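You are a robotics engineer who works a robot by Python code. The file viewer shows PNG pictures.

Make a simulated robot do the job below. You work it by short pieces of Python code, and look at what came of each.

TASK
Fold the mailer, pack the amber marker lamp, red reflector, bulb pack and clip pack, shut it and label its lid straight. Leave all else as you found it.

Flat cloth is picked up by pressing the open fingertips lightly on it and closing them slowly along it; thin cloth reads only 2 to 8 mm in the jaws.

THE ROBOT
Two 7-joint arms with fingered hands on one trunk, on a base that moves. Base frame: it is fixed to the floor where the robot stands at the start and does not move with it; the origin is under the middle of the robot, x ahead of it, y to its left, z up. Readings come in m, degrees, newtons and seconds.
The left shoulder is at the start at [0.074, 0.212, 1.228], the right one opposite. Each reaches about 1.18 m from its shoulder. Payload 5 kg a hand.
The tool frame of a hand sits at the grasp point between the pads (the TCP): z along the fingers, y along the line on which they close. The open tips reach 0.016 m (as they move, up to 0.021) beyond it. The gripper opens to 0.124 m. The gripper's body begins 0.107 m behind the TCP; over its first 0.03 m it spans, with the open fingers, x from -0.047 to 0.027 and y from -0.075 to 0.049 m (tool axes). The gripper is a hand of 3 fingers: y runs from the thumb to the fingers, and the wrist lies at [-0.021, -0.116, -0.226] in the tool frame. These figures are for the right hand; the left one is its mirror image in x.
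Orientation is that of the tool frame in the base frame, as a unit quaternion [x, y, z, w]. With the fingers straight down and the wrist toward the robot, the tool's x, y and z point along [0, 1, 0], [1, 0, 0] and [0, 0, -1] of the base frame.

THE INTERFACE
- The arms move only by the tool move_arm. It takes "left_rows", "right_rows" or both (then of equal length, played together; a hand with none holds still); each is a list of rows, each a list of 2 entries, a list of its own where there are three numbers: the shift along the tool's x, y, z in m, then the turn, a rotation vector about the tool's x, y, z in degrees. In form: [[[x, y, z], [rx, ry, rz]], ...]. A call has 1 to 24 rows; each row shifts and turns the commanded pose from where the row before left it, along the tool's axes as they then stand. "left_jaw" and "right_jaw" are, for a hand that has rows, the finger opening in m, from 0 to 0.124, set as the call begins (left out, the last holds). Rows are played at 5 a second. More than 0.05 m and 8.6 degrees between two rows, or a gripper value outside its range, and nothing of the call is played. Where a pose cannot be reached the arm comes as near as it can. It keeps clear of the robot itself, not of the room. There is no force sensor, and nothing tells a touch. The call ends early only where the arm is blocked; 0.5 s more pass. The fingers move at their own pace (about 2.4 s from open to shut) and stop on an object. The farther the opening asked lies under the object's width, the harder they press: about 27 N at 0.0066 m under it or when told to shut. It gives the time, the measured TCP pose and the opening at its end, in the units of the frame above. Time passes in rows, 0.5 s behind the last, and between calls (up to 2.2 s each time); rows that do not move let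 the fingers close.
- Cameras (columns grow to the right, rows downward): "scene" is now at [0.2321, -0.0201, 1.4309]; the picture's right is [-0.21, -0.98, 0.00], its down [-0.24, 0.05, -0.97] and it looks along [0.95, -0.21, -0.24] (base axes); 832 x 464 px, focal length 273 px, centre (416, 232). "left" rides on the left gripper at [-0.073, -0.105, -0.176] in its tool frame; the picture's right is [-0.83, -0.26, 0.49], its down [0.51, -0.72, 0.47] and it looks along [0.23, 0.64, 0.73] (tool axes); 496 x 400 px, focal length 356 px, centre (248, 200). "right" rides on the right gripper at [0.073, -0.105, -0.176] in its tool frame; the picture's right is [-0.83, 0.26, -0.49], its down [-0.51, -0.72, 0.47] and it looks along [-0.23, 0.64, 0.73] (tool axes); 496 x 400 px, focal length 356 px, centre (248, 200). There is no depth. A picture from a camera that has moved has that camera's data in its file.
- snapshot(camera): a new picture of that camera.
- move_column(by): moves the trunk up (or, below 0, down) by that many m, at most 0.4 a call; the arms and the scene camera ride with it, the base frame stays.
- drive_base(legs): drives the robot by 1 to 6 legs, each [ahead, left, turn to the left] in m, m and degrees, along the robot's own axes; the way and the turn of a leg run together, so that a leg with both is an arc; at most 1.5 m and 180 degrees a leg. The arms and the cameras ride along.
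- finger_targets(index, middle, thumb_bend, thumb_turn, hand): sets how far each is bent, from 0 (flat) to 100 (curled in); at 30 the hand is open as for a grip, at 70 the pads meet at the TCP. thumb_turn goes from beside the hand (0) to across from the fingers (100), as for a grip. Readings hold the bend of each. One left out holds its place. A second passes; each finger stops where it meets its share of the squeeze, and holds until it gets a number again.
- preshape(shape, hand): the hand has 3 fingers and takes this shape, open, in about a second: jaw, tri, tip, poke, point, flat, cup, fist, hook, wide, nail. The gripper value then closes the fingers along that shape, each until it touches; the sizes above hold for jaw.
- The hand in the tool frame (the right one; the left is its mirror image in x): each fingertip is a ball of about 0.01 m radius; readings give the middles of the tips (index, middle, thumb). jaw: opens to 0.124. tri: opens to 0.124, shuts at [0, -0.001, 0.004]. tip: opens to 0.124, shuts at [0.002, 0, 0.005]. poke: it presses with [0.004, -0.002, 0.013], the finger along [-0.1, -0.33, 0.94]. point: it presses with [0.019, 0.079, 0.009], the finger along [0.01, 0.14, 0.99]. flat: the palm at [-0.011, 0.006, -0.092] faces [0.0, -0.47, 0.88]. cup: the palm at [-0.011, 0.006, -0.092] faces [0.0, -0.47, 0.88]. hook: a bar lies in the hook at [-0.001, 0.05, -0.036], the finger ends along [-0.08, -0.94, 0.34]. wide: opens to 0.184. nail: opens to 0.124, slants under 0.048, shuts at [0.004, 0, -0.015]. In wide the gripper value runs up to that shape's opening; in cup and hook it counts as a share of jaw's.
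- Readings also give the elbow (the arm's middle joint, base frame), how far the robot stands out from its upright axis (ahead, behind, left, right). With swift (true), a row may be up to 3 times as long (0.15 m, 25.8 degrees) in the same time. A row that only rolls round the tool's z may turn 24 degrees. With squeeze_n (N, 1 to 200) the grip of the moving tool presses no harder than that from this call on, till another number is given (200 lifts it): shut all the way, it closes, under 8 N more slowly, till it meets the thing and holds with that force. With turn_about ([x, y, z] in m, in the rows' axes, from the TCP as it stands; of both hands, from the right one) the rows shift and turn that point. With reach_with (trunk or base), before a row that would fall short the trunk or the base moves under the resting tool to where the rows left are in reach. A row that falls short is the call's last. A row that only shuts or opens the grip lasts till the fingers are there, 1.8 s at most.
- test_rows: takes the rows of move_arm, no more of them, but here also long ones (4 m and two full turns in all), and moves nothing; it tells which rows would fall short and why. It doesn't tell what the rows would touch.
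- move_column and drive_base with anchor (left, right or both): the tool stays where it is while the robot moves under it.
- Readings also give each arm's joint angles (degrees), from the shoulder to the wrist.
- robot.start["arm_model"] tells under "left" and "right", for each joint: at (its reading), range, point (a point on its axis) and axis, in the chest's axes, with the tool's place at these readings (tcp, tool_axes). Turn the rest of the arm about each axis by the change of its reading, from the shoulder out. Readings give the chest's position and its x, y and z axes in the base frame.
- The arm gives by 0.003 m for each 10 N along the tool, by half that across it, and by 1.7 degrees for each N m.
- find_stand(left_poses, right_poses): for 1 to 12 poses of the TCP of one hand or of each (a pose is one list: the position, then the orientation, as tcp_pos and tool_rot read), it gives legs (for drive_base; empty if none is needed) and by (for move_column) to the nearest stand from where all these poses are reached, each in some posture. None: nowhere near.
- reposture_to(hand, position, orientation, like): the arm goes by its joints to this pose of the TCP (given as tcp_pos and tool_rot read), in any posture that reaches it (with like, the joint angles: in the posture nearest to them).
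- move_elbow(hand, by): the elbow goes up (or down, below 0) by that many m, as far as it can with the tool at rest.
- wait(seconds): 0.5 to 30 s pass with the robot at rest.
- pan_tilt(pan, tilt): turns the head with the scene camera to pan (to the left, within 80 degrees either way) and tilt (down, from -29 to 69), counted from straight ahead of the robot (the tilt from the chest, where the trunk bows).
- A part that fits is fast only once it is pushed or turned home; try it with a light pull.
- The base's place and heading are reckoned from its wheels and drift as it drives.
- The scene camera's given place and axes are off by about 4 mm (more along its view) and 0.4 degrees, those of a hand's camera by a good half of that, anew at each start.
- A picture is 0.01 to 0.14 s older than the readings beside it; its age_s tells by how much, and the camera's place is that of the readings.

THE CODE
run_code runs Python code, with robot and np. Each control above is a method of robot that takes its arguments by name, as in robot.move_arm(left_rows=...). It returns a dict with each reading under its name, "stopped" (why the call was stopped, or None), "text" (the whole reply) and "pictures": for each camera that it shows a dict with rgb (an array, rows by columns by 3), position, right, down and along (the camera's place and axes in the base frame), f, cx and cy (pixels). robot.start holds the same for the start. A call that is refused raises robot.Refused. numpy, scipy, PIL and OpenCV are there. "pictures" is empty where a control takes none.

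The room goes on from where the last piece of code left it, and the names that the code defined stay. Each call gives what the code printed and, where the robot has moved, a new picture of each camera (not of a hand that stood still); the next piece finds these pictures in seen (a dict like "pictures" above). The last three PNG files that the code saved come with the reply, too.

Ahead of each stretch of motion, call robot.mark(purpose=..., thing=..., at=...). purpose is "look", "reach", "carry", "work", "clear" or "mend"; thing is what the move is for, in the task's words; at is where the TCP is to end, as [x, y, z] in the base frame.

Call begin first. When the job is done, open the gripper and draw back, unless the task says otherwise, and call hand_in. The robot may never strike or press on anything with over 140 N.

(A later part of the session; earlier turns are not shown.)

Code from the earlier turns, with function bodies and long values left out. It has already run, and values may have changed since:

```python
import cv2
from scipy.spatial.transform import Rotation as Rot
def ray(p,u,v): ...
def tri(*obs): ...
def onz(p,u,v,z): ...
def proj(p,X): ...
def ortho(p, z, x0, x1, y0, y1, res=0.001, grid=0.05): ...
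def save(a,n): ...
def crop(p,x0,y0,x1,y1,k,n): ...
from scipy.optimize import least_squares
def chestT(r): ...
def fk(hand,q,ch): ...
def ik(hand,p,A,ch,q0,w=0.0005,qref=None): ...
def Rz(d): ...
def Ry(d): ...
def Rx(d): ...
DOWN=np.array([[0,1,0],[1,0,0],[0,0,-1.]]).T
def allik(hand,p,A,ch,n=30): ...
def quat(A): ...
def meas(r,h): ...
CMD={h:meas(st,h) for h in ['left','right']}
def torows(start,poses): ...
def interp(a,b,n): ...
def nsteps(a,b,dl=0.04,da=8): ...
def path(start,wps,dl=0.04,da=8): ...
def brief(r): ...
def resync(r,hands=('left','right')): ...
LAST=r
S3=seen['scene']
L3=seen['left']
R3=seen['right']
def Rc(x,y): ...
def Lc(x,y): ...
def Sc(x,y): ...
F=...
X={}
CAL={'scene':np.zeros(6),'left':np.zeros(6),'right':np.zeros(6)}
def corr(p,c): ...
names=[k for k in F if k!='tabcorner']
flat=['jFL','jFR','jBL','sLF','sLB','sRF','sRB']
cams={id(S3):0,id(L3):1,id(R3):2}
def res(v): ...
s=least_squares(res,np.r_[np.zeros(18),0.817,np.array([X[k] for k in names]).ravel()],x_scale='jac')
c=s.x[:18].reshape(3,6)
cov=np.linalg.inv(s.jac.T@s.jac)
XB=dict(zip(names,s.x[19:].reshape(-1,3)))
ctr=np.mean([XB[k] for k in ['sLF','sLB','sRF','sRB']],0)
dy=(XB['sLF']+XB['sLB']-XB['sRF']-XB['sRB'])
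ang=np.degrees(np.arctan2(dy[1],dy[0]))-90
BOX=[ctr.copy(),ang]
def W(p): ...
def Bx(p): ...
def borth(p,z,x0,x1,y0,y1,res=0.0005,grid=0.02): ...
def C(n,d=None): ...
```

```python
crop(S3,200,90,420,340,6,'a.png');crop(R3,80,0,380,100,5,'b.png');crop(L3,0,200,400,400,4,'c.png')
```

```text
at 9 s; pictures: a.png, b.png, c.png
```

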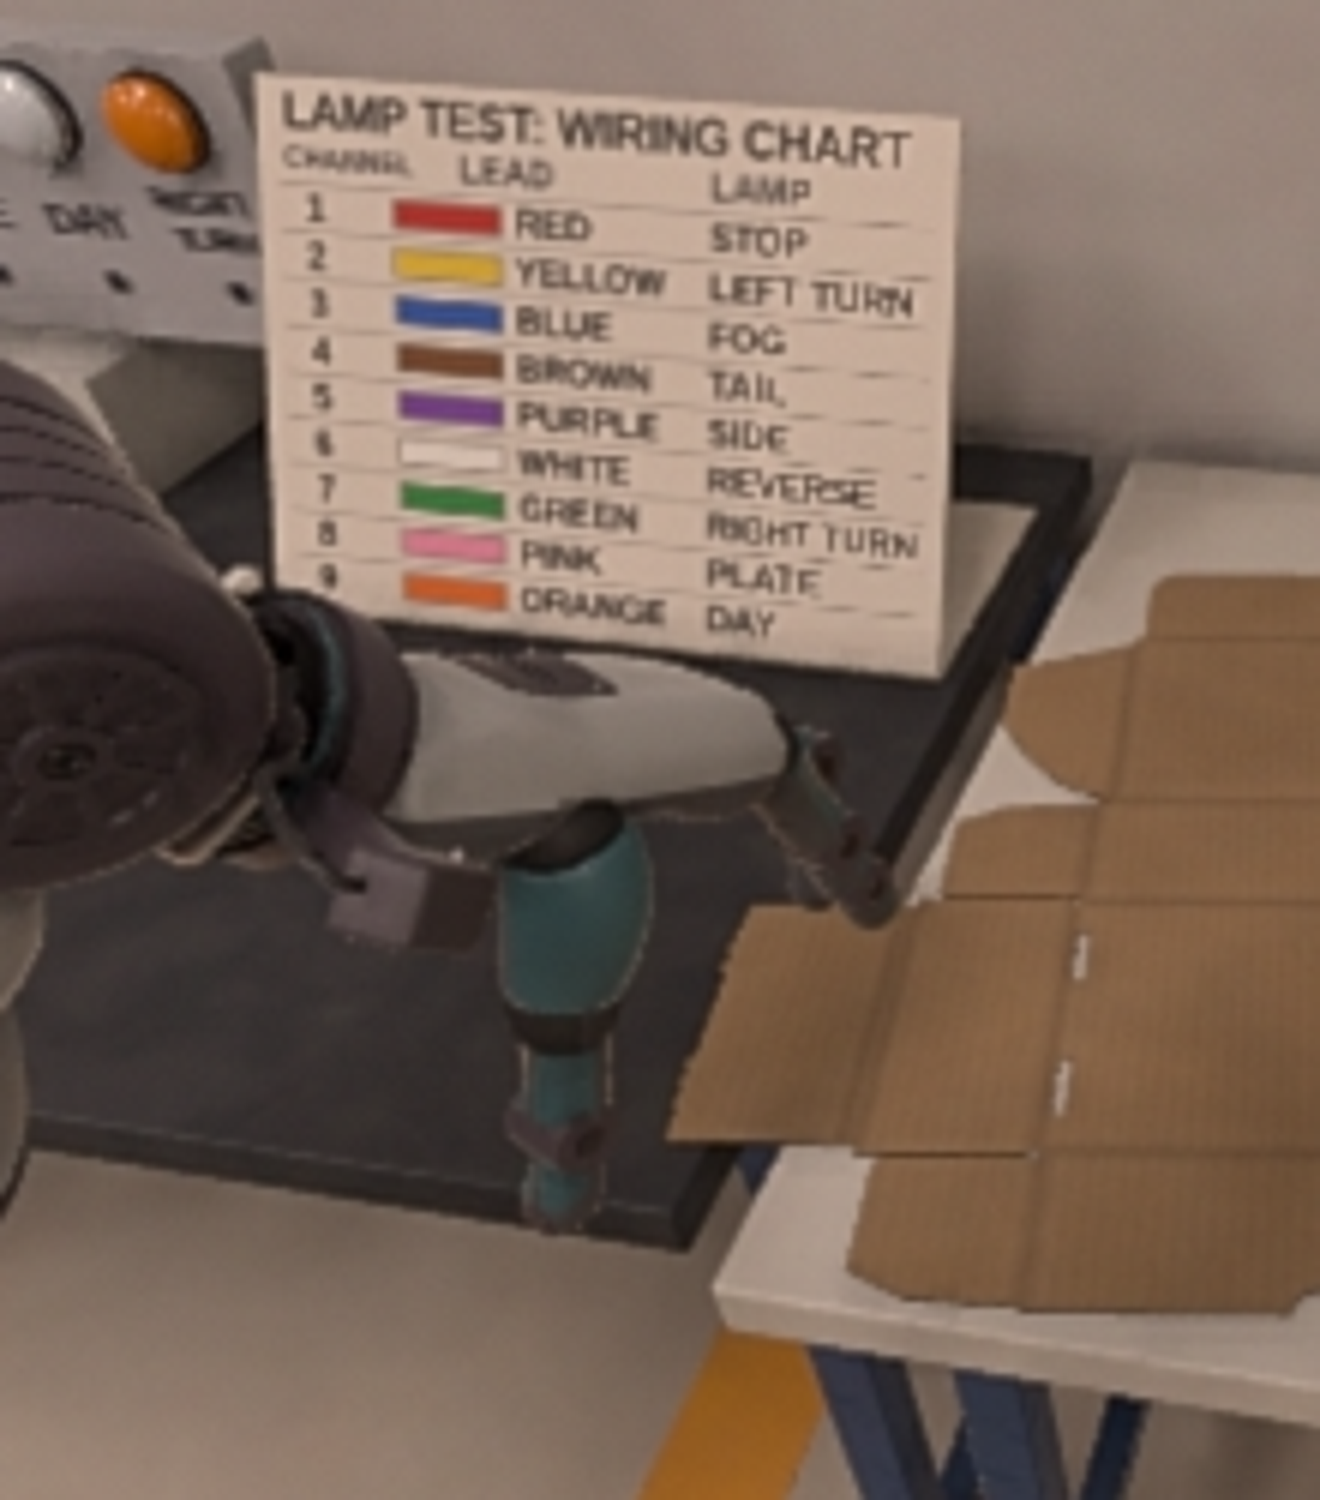

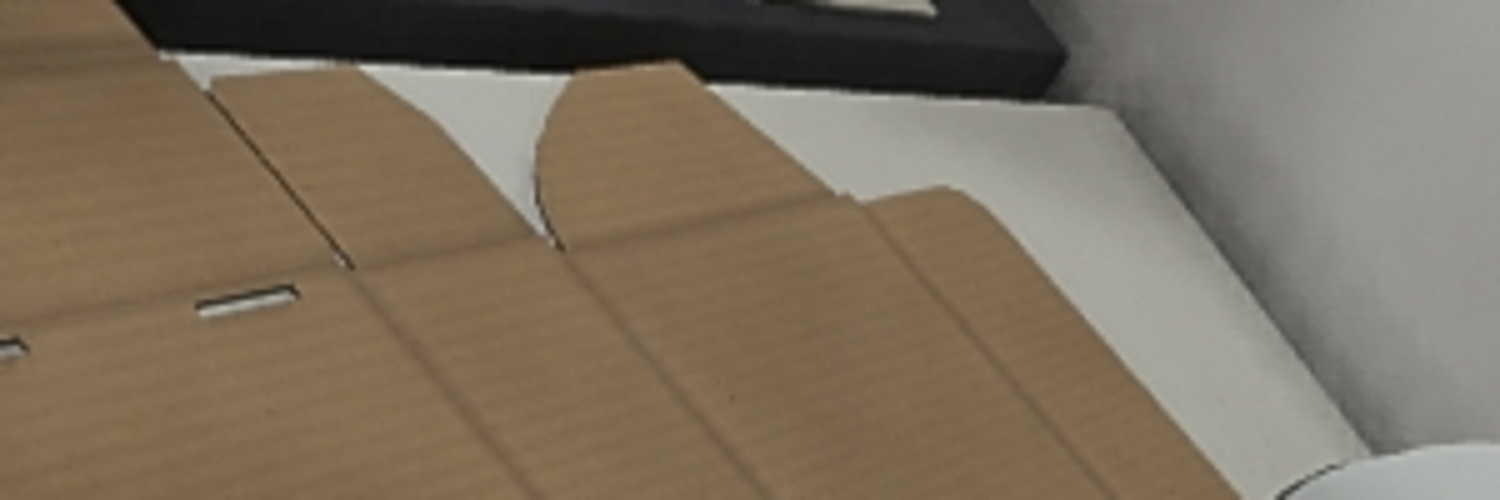

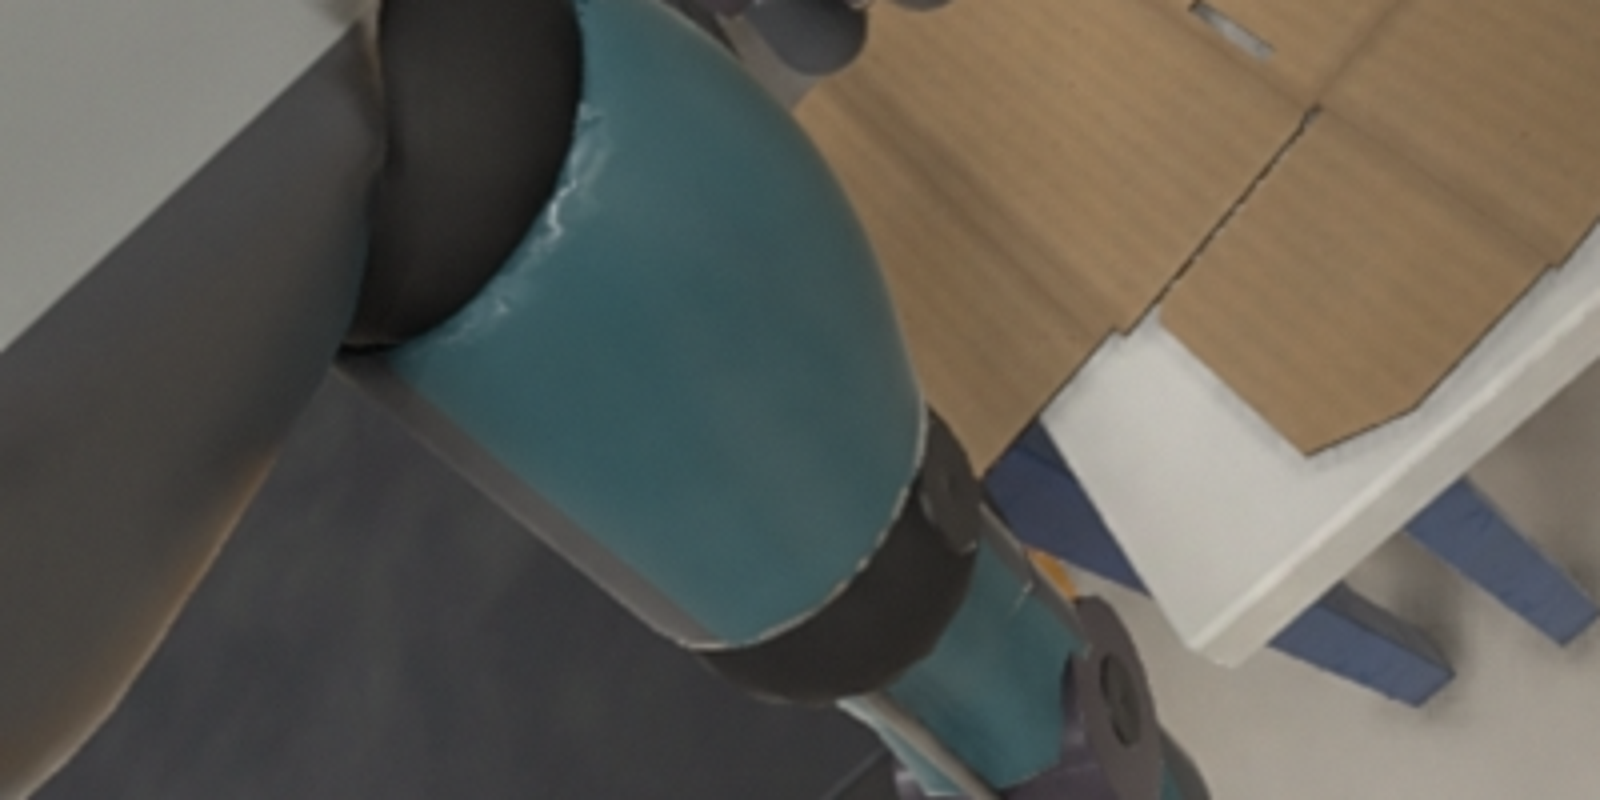

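```python
S3c,L3c,R3c=corr(S3,CAL['scene']),corr(L3,CAL['left']),corr(R3,CAL['right'])
def Sa(x,y): return (S3c,200+x/6,90+y/6)
def Rb(x,y): return (R3c,80+x/5,y/5)
def Lb(x,y): return (L3c,x/4,200+y/4)
def show(n,*o):
    x,e=tri(*o);print(n,x.round(4),'box mm',(Bx(x)*1000).round(0),np.round(e,4));return x
bk=show('black far corner',Sa(1091,458),Rb(1066,48))
show('chart foot rear',Sa(1037,507),Rb(937,15))
wf=show('white far corner',Sa(1131,462),Rb(1112,107))
wn=show('white near corner',Sa(713,1288),Lb(1188,645))
for n,o,z in [('black near',Sa(672,1212),bk[2]),('chart foot',Sa(937,677),bk[2])]:
    print(n,(Bx(onz(*o,z))*1000).round(0))
ZT=BOX[0][2]-0.0015
E=[Bx(onz(*o,ZT)) for o in [Lb(1188,645),Lb(1600,280),(R3c,0,820/4),(R3c,287/4,1400/4),Lb(1042,415),Rb(160,50),Rb(1112,107)]]
print(np.round(np.array(E)*1000,1))
```

```text
black far corner [1.4108 0.7286 0.8192] box mm [527. 161.   1.] [0.0005 0.0005]
chart foot rear [1.3405 0.7363 0.8154] box mm [464. 191.  -3.] [0.001 0.001]
white far corner [1.4372 0.7099 0.8077] box mm [546. 134. -11.] [0.0021 0.0021]
white near corner [0.7514 0.5832 0.8142] box mm [-143.  243.   -4.] [0.0004 0.0004]
black near [-110.  269.    1.]
chart foot [265. 224.   1.]
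[[-143.5  242.6   -1.5]
 [-163.1  115.9   -1.5]
 [-185.9   -3.8   -1.5]
 [-208.6 -142.4   -1.5]
 [ -74.   230.9   -1.5]
 [  78.3  204.3   -1.5]
 [ 529.   127.    -1.5]]
at 9 s; pictures: none, as the robot has not moved
```

```python
def ori(yaw=0,pitch=0,roll=0): return Rz(BOX[1]+yaw)@Ry(-pitch)@Rx(roll)@DOWN
def pose(p_mm,A,tip=(0,0,0)): return (W(np.asarray(p_mm,float)/1000)-A@np.asarray(tip,float),A)
def resample(poses,n,ease=True):
    # poses: dense list incl. start; returns n poses evenly in 'cost' length
    d=[0]
    for a,b in zip(poses[:-1],poses[1:]):
        d.append(d[-1]+max(np.linalg.norm(b[0]-a[0])/0.05,np.degrees(Rot.from_matrix(a[1].T@b[1]).magnitude())/8.6,1e-9))
    d=np.array(d);t=np.arange(1,n+1)/n
    if ease and n>=4:
        w=np.ones(n);w[0]=0.6;w[-1]=0.45;w[-2]=0.85;t=np.cumsum(w)/w.sum()
    out=[]
    for s in t*d[-1]:
        i=min(np.searchsorted(d,s-1e-12)-1,len(poses)-2);i=max(i,0);f=(s-d[i])/(d[i+1]-d[i]);a,b=poses[i],poses[i+1]
        out.append((a[0]+(b[0]-a[0])*f,a[1]@Rot.from_rotvec(Rot.from_matrix(a[1].T@b[1]).as_rotvec()*f).as_matrix()))
    return out
def cost(poses):
    return sum(max(np.linalg.norm(b[0]-a[0])/0.05,np.degrees(Rot.from_matrix(a[1].T@b[1]).magnitude())/8.6) for a,b in zip(poses[:-1],poses[1:]))
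def tips(r,h):
    p,A=meas(r,h);return np.array([Bx(p+A@np.array(t)) for t in r[h+'_fingertips']])*1000
def report(r,hands=('left','right')):
    print('t',r['time_s'],'stopped',r['stopped'])
    for h in hands:
        p,A=meas(r,h);e=Rz(-BOX[1])@(p-CMD[h][0])*1000
        print(h,'tcp',(Bx(p)*1000).round(1),'err',e.round(1),np.degrees(Rot.from_matrix(CMD[h][1].T@A).as_rotvec()).round(1),'w',r[h+'_width'],r[h+'_shape'],r[h+'_bend'])
        print('   tips',tips(r,h).round(1).tolist(),'tool',r[h+'_fingertips'])
        print('   q',r[h+'_joint angles'],'elb',r[h+'_elbow'])
def plan(left=None,right=None,n=None,speed=0.85,ease=True):
    P={h:[CMD[h]]+list(w) for h,w in (('left',left),('right',right)) if w is not None}
    if n is None: n=max(1,int(np.ceil(max(cost(p) for p in P.values())/speed+(1.1 if ease else 0))))
    return {h:resample(p,n,ease) for h,p in P.items()},n
def test(left=None,right=None,n=None):
    P,n=plan(left,right,n)
    if n>24: P,n=plan(left,right,24)
    t=robot.test_rows(**{h+'_rows':torows(CMD[h],p) for h,p in P.items()})
    print(n,t['text'].split('\n')[0:2] if 'short' in t['text'] else 'in reach');return 'short' not in t['text']
def go(left=None,right=None,n=None,speed=0.85,ease=True,quiet=False,**kw):
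    global LAST
    P,n=plan(left,right,n,speed,ease)
    k=int(np.ceil(n/24));m=int(np.ceil(n/k))
    for i in range(0,n,m):
        r=robot.move_arm(**{h+'_rows':torows(CMD[h],p[i:i+m]) for h,p in P.items()},**kw)
        for h,p in P.items(): CMD[h]=p[i:i+m][-1]
        LAST=r
        if r['stopped'] or 'short' in r['text']:
            print('!!',r['text']);break
    if not quiet: print('rows',n);report(r,list(P))
    return r
def mark(purpose,thing,ps): robot.mark(purpose=purpose,thing=thing,at=[float(x) for x in ps[0]])
BOX0=[BOX[0].copy(),BOX[1]]
A=ori(-15)
p1=pose([-27,25,35],A)
# check the later poses too
BOXN=[W([-0.1548,0.0265,0]),BOX[1]-9.7]
BOX[:]=BOXN;pN=pose([-27,25,18],ori(-15));BOX[:]=BOX0
pv=BOXN[0]+Rz(BOXN[1])@np.array([-0.025,0,-0.0015])
def about(ps,pt,axis,deg):
    R=Rot.from_rotvec(np.asarray(axis)*np.radians(deg)).as_matrix();return (pt+R@(ps[0]-pt),R@ps[1])
pS=about(pN,pv,Rz(BOXN[1])@[0,1,0],-25)
ok=test(left=[p1,pose([-27,25,18],A),pN,pS])
if ok:
    mark('reach','mailer',p1)
    r=go(left=[pose([-60,70,100],ori(-18)),p1],left_jaw=0.058)
```

```text
15 in reach
rows 8
t 10.6 stopped None
left tcp [-27.1  23.6  35.2] err [-0.1 -1.4  0.2] [-0.   0.2  0.2] w 0.0571 jaw [52.0, 51.0, 52.0, 100.0]
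   tips [[7.9, 5.8, 30.4], [14.3, 27.3, 31.5], [-64.3, 33.3, 31.7]] tool [[-0.0081, 0.0385, 0.0048], [0.0144, 0.039, 0.0038], [-0.0004, -0.0384, 0.0035]]
   q [63.6, 22.0, -40.7, 112.7, 22.9, -90.8, 32.8] elb [0.482, 0.6322, 0.8766]
at 11 s; pictures: scene, left
```

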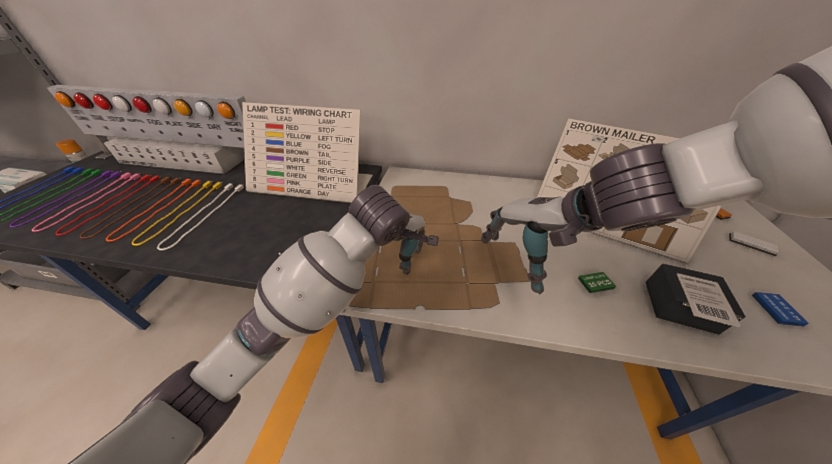

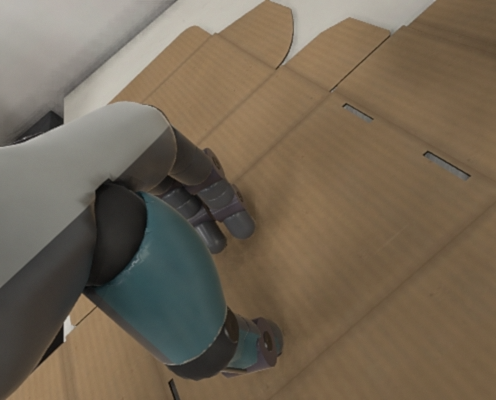

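```python
L4=seen['left'];R4=robot.snapshot(camera='right')['pictures']['right']
crop(L4,196,0,496,220,5,'a.png');crop(R4,0,0,300,240,5,'b.png')
c=corr(L4,CAL['left'])
for k in ['sRF','sRB','dustR']: print(k,proj(c,XB[k]))
p,A=meas(LAST,'left')
for t in LAST['left_fingertips']: print(proj(corr(R4,CAL['right']),p+A@np.array(t)),proj(c,p+A@np.array(t)))
def slotc(p,uv,w=30):
    # centre of the grey/dark slot near uv
    u,v=int(uv[0]),int(uv[1]);x0,y0=max(u-w,0),max(v-w,0);im=p['rgb'][y0:v+w,x0:u+w].astype(float)
    ch=(im[...,0]-im[...,2]);bg=np.median(ch);m=np.clip((bg-ch)/bg-0.3,0,0.4)
    n,lab,stt,cen=cv2.connectedComponentsWithStats((m>0).astype(np.uint8))
    j=1+np.argmin([np.linalg.norm(cc-[u-x0,v-y0])+(100 if s_[4]<10 else 0) for cc,s_ in zip(cen[1:],stt[1:])])
    m=m*(lab==j);yy,xx=np.mgrid[:m.shape[0],:m.shape[1]]
    return np.array([x0+0.5+(xx*m).sum()/m.sum(),y0+0.5+(yy*m).sum()/m.sum()])
for k in ['sRF','sRB']: print(k,slotc(L4,proj(c,XB[k])),slotc(L3,proj(L3c,XB[k]),18),F[k][1][1:])
```

```text
sRF [446.71147487 163.01939456]
sRB [358.76328223 111.4559501 ]
dustR [267.92428208  -0.6322142 ]
[169.89635089 113.83377431] [245.84057118 223.86009917]
[162.90329307  98.26121751] [217.881188  238.4918155]
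[102.71335643 111.64007344] [269.02626227 338.05880805]
sRF [447.14788657 166.03073679] [432.58281767  60.78874658] (432.75, 60.5)
sRB [358.19567221 113.27376995] [376.15895572  49.60773298] (376.0, 49.25)
at 11 s; pictures: a.png, b.png
```

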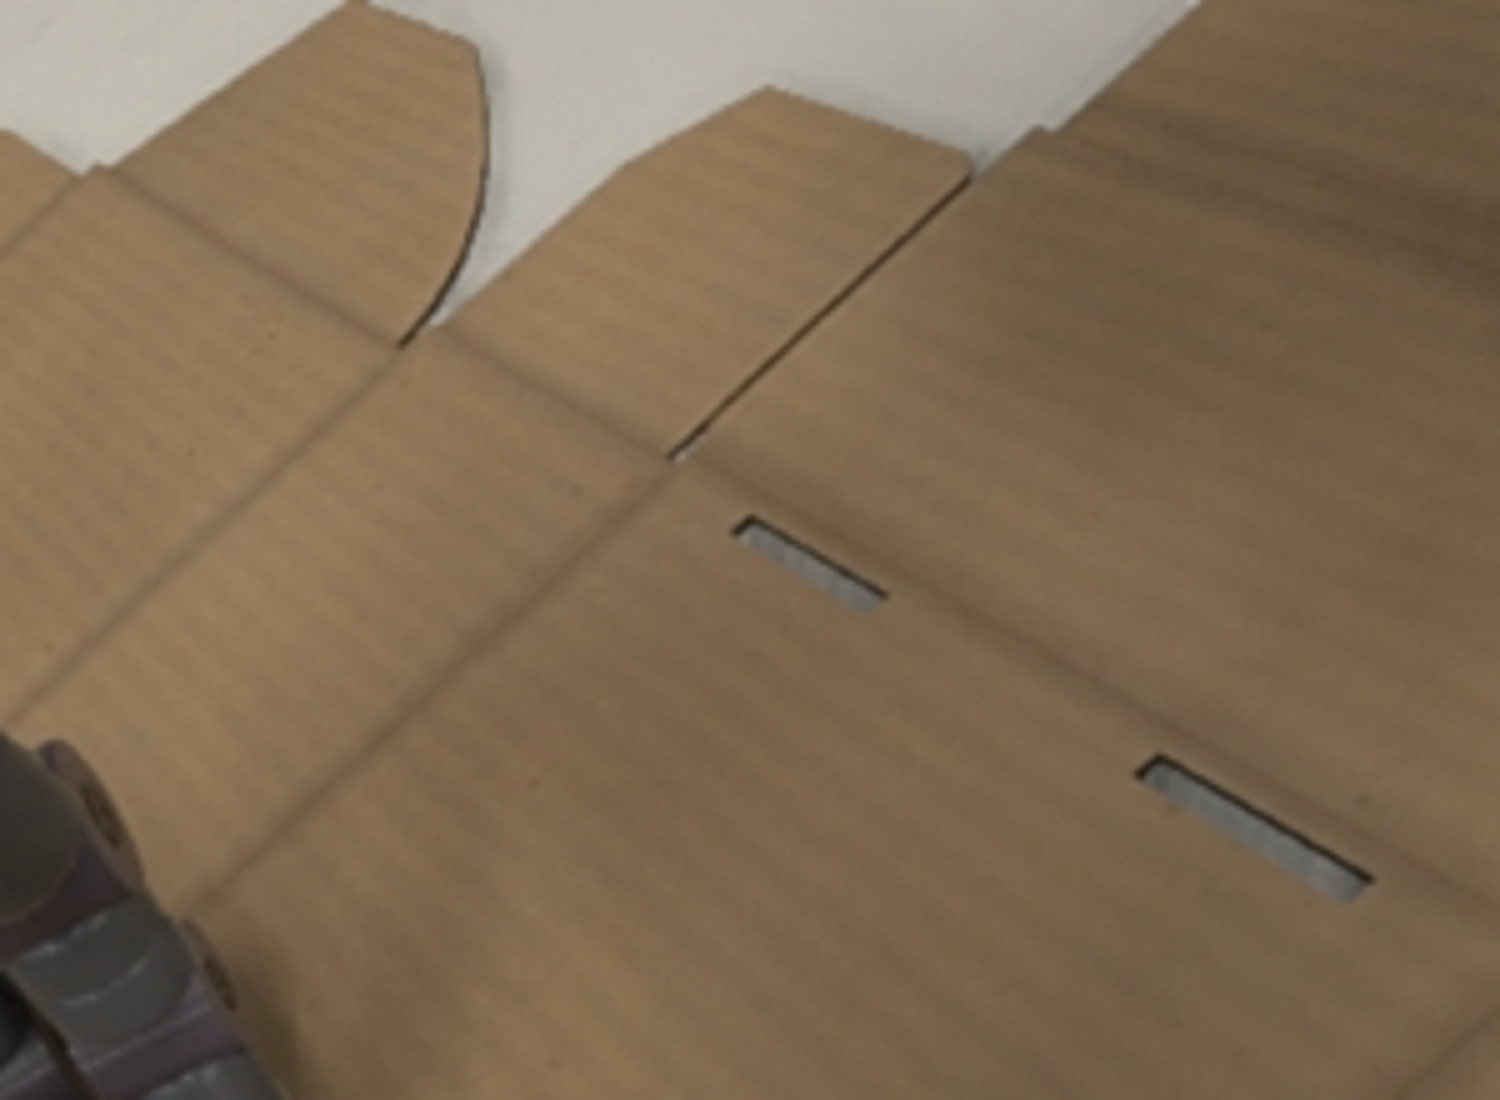

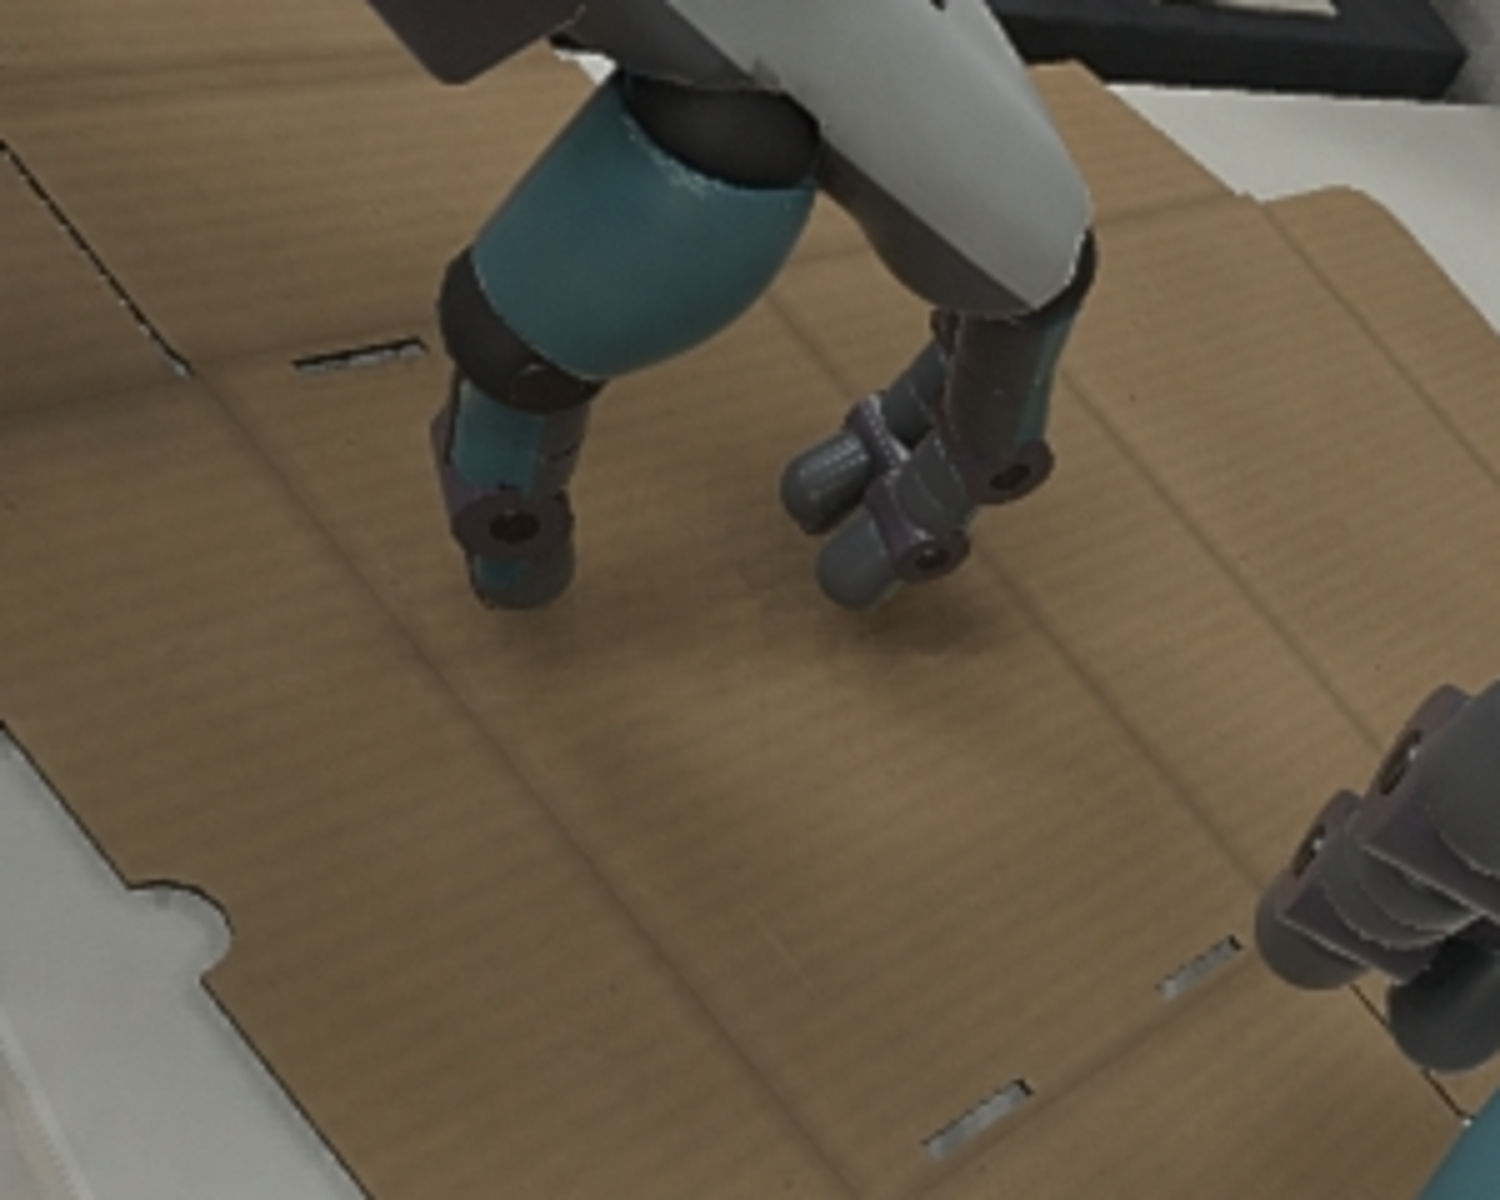

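```python
p2=pose([-27,25,9.5],ori(-15))
mark('reach','mailer',p2)
r=go(left=[p2],n=4)
```

```text
rows 4
t 11.7 stopped None
left tcp [-26.2  24.3  20.3] err [ 0.8 -0.7 10.8] [-0.2 -0.2  0. ] w 0.0577 jaw [51.0, 51.0, 51.0, 100.0]
   tips [[10.3, 7.3, 16.0], [15.4, 29.2, 14.6], [-64.9, 34.2, 17.4]] tool [[-0.0069, 0.0397, 0.0044], [0.0155, 0.0389, 0.0058], [-0.0004, -0.0399, 0.0028]]
   q [62.3, 22.2, -40.8, 111.9, 22.1, -88.7, 32.6] elb [0.4761, 0.6251, 0.8682]
at 12 s; pictures: scene, left
```

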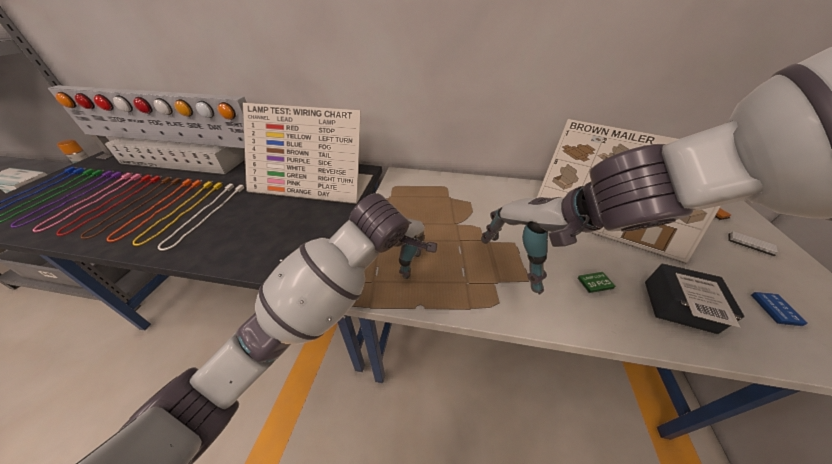

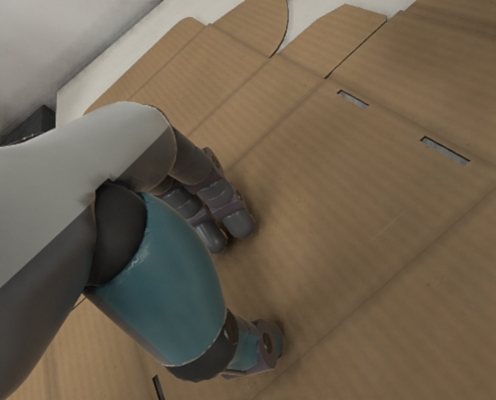

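```python
L5=seen['left'];R5=robot.snapshot(camera='right')['pictures']['right'];r5=LAST
crop(R5,60,20,240,160,8,'b.png');crop(L5,170,170,330,390,6,'a.png')
c=corr(L5,CAL['left'])
for k in ['sRF','sRB']: print(k,slotc(L5,proj(c,XB[k])),proj(c,XB[k]))
p,A=meas(LAST,'left')
for t in LAST['left_fingertips']: print(proj(corr(R5,CAL['right']),p+A@np.array(t)),proj(c,p+A@np.array(t)))
print(LAST['text'])
```

```text
sRF [445.2410735  151.11836118] [443.79146607 147.07674159]
sRB [353.20141371  99.59450014] [352.87734325  96.94531076]
[167.69185845 119.70581852] [241.04779212 220.69344538]
[159.37342629 106.05971503] [215.75093738 238.22754473]
[100.68585027 119.47089213] [266.40239994 337.12492431]
time_s: 11.7
left_tcp_pos: [0.9342, 0.4154, 0.8388]
left_tool_rot: [0.679, 0.734, 0.0, 0.002]
left_width: 0.0577
left_shape: jaw
left_bend: [51.0, 51.0, 51.0, 100.0]
left_fingertips: [[-0.0069, 0.0397, 0.0044], [0.0155, 0.0389, 0.0058], [-0.0004, -0.0399, 0.0028]]
left_joint angles: [62.3, 22.2, -40.8, 111.9, 22.1, -88.7, 32.6]
left_elbow: [0.4761, 0.6251, 0.8682]
right_tcp_pos: [0.8901, 0.1833, 0.982]
right_tool_rot: [0.382, 0.924, 0.001, 0.0]
right_width: 0.1237
right_shape: jaw
right_bend: [30.0, 30.0, 30.0, 97.0]
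right_fingertips: [[0.0089, 0.0711, 0.0039], [-0.0158, 0.072, 0.0048], [0.0009, -0.072, 0.0019]]
right_joint angles: [-8.2, 134.0, 20.8, 134.4, 51.5, -28.3, 77.8]
right_elbow: [0.7441, -0.2491, 1.4853]
left joints allow a turn about the tool's z of: [220.0, -50.0]
trunk travel left (down, up): [-0.422, 0.142]
robot x, y, heading: [0.2678, 0.1603, 20.0]
stands out: [0.797, 0.264, 0.46, 0.64]
chest position: [0.3218, 0.1787, 1.2379]
chest axes: [[0.8292, 0.3031, -0.4697], [-0.3434, 0.9392, -0.0001], [0.4411, 0.1613, 0.8828]]
head pan, tilt: [0.1, 42.1]
at 12 s; pictures: b.png, a.png
```

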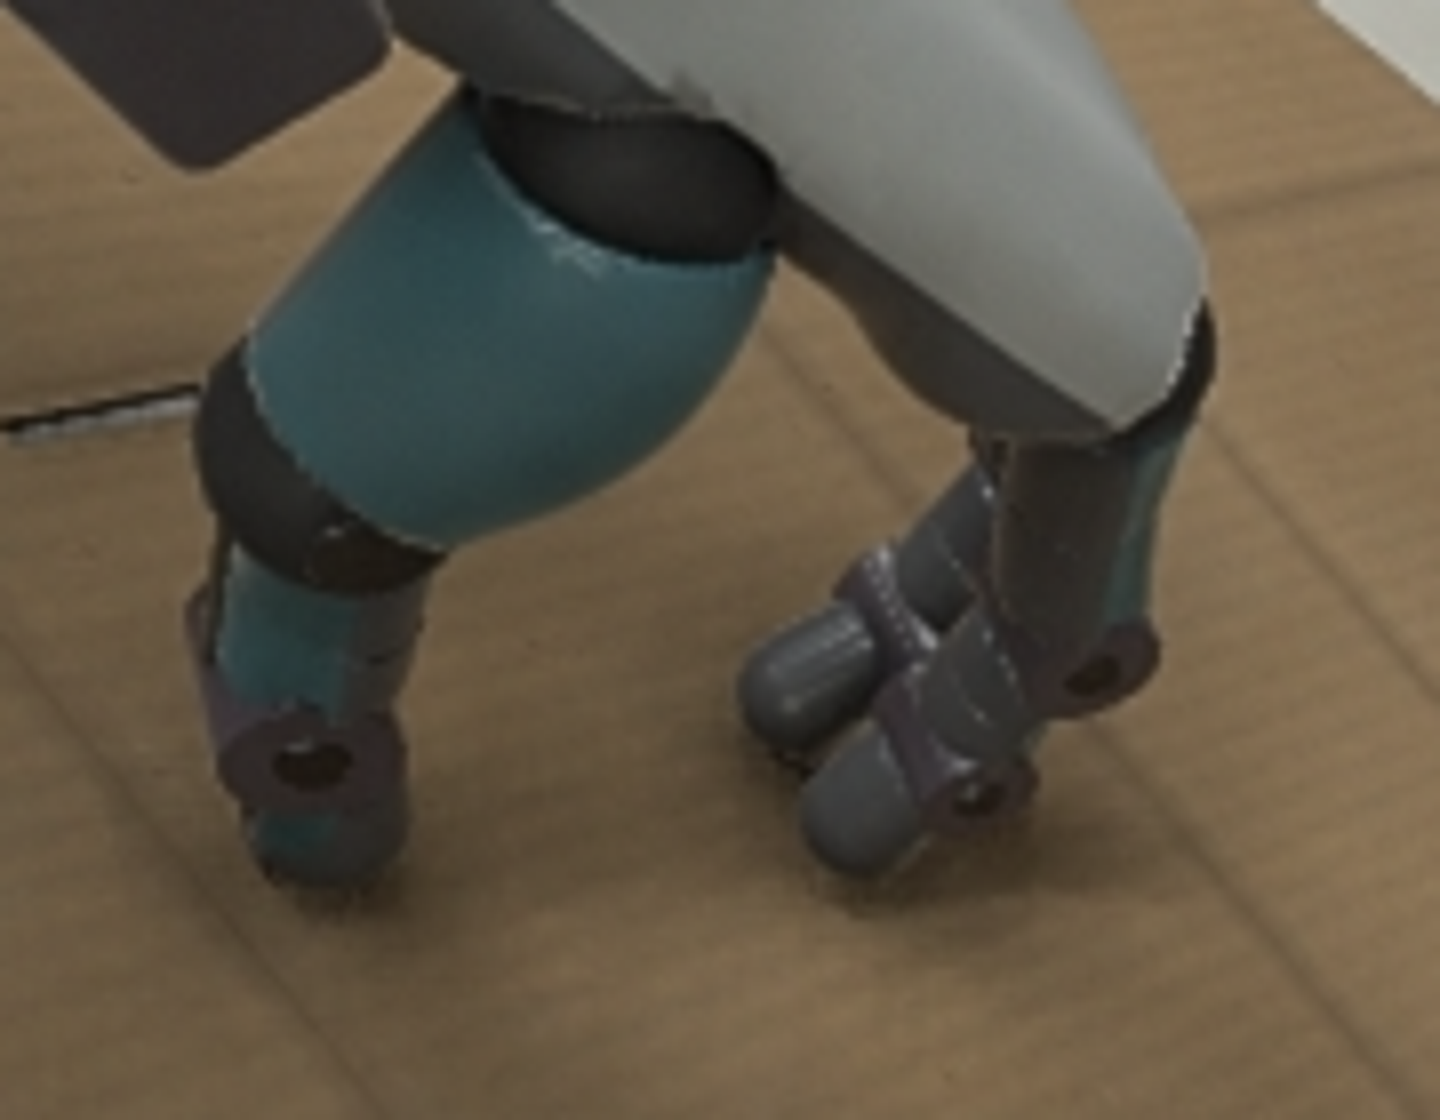

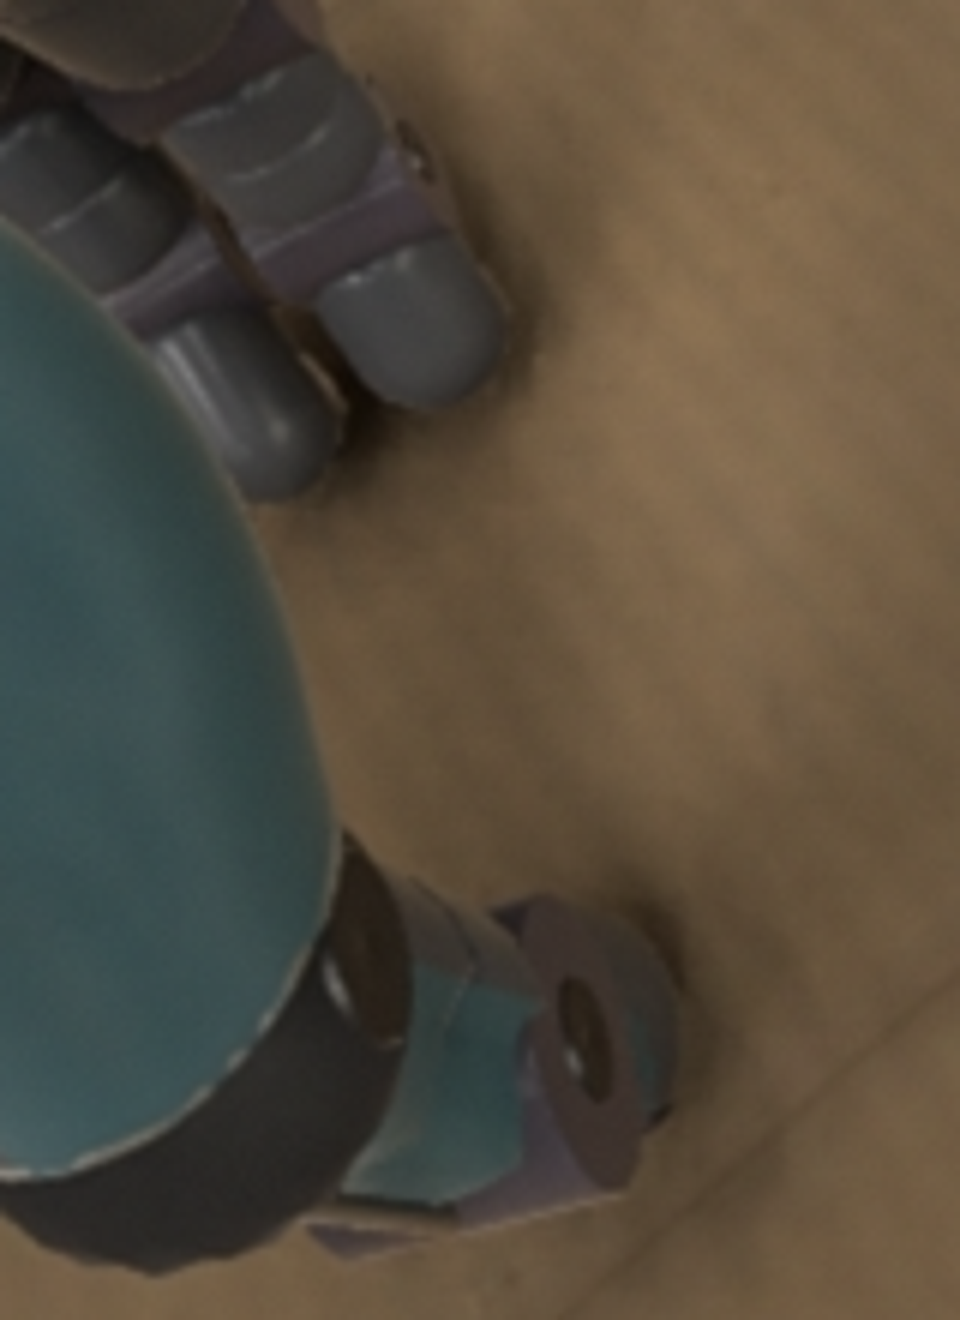

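```python
def boxat(f):
    return [BOX0[0]+(BOXN[0]-BOX0[0])*f,BOX0[1]+(BOXN[1]-BOX0[1])*f]
def dragpose(f,z=16.5):
    old=list(BOX);BOX[:]=boxat(f);p=pose([-27,25,z],ori(-15));BOX[:]=old;return p
mark('work','mailer',dragpose(1))
r=go(left=[dragpose(0.02),dragpose(0.25)],n=5)
BOX[:]=boxat(0.25)
save(borth(C('scene'),0,-0.2,0.42,-0.32,0.32,res=0.0007),'a.png')
c=C('left')
for k,q in [('sRF',[-0.0409,-0.1152,0]),('sRB',[0.0409,-0.1152,0])]: print(k,slotc(seen['left'],proj(c,W(q))),proj(c,W(q)))
```

```text
rows 5
t 13.2 stopped None
left tcp [-63.1  33.7  21.2] err [1.5 1.  4.7] [-0.2 -0.   0.1] w 0.0569 jaw [52.0, 51.0, 52.0, 100.0]
   tips [[-29.2, 14.3, 16.2], [-21.3, 36.8, 15.5], [-101.1, 44.8, 17.3]] tool [[-0.0083, 0.0382, 0.0051], [0.0155, 0.0389, 0.0058], [-0.0009, -0.0396, 0.0038]]
   q [60.0, 25.1, -41.0, 117.6, 23.6, -89.5, 32.7] elb [0.4473, 0.6413, 0.8645]
Traceback (most recent call last):
  File "code18", line 11, in <module>
    for k,q in [('sRF',[-0.0409,-0.1152,0]),('sRB',[0.0409,-0.1152,0])]: print(k,slotc(seen['left'],proj(c,W(q))),proj(c,W(q)))
                                                                                 ~~~~~^^^^^^^^^^^^^^^^^^^^^^^^^^^
  File "code15", line 13, in slotc
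    j=1+np.argmin([np.linalg.norm(cc-[u-x0,v-y0])+(100 if s_[4]<10 else 0) for cc,s_ in zip(cen[1:],stt[1:])])
        ~~~~~~~~~^^^^^^^^^^^^^^^^^^^^^^^^^^^^^^^^^^^^^^^^^^^^^^^^^^^^^^^^^^^^^^^^^^^^^^^^^^^^^^^^^^^^^^^^^^^^^
ValueError: attempt to get argmin of an empty sequence
at 13 s; pictures: scene, left, a.png
```

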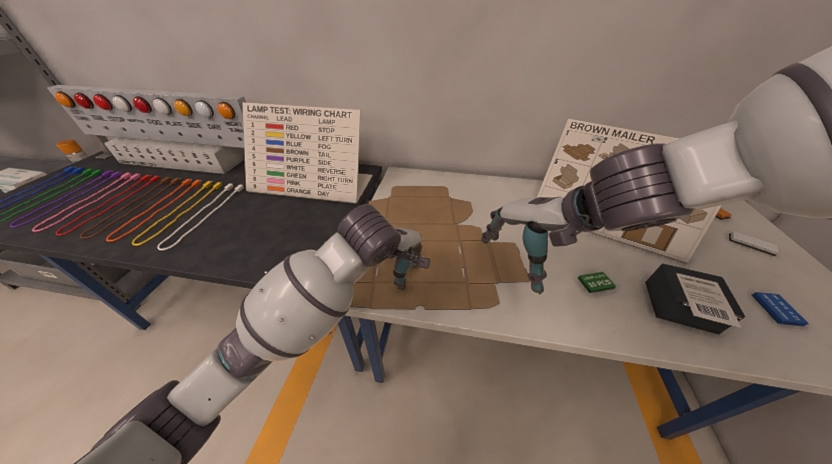

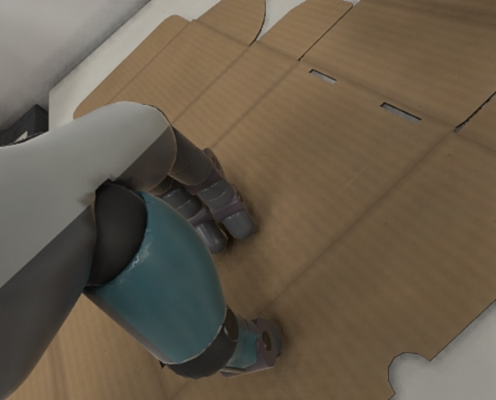

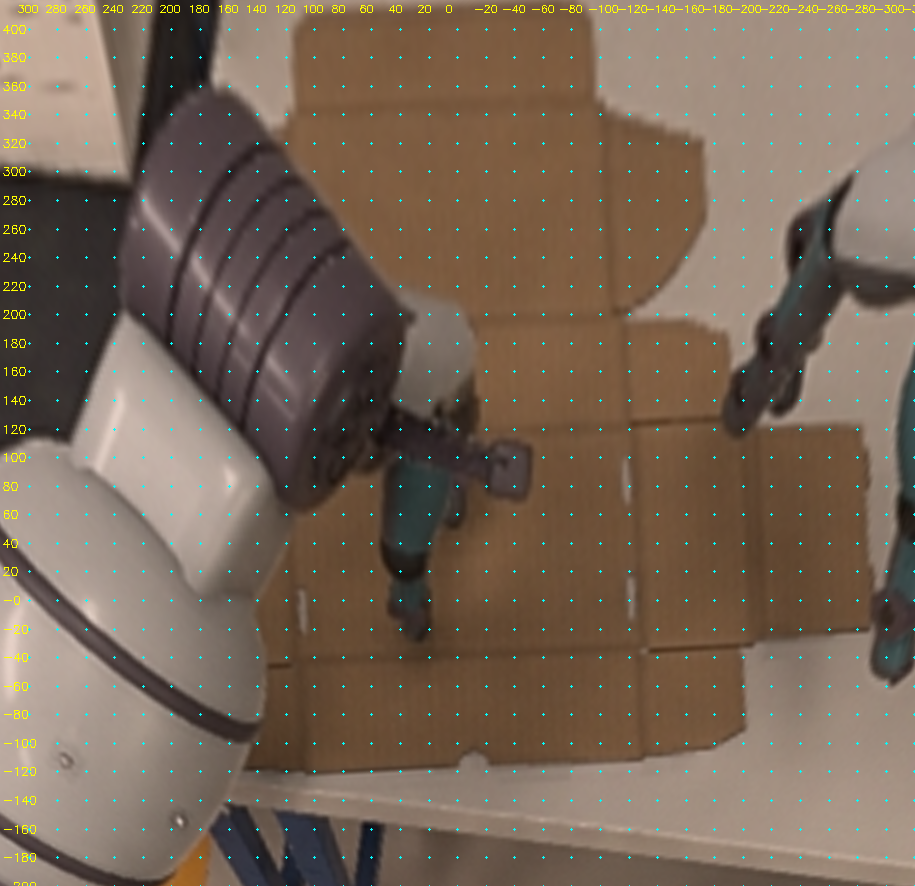

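```python
BOX[:]=[BOX0[0].copy(),BOX0[1]]
mark('reach','mailer',CMD['right'])
r=robot.preshape(shape='flat',hand='right');LAST=r
report(r)
s=robot.snapshot(camera='scene')['pictures']['scene']
crop(s,420,170,620,320,7,'a.png')
```

```text
t 14.1 stopped None
left tcp [-63.1  34.2  20.9] err [1.5 1.5 4.4] [-0.2 -0.   0.1] w 0.0595 jaw [52.0, 51.0, 50.0, 100.0]
   tips [[-29.0, 14.5, 16.2], [-21.4, 37.3, 15.2], [-103.2, 46.6, 18.5]] tool [[-0.0085, 0.0385, 0.0048], [0.0155, 0.0389, 0.0058], [-0.0003, -0.0419, 0.0023]]
   q [59.9, 25.2, -41.0, 117.7, 23.5, -89.3, 32.7] elb [0.4461, 0.6416, 0.863]
right tcp [-143.5 -178.9  162.5] err [-1.4  0.9  0.8] [0. 0. 0.] w 0.0 flat [0.0, 3.0, 32.0, 14.0]
   tips [[-44.6, -113.8, 190.6], [-23.1, -137.0, 181.1], [-110.3, -99.0, 218.2]] tool [[0.0159, 0.1174, -0.0279], [-0.0143, 0.1267, -0.0184], [0.0577, 0.0646, -0.0555]]
   q [-8.1, 134.1, 20.8, 134.4, 51.7, -28.3, 77.8] elb [0.7441, -0.2491, 1.4853]
at 14 s; pictures: scene, right, a.png
```

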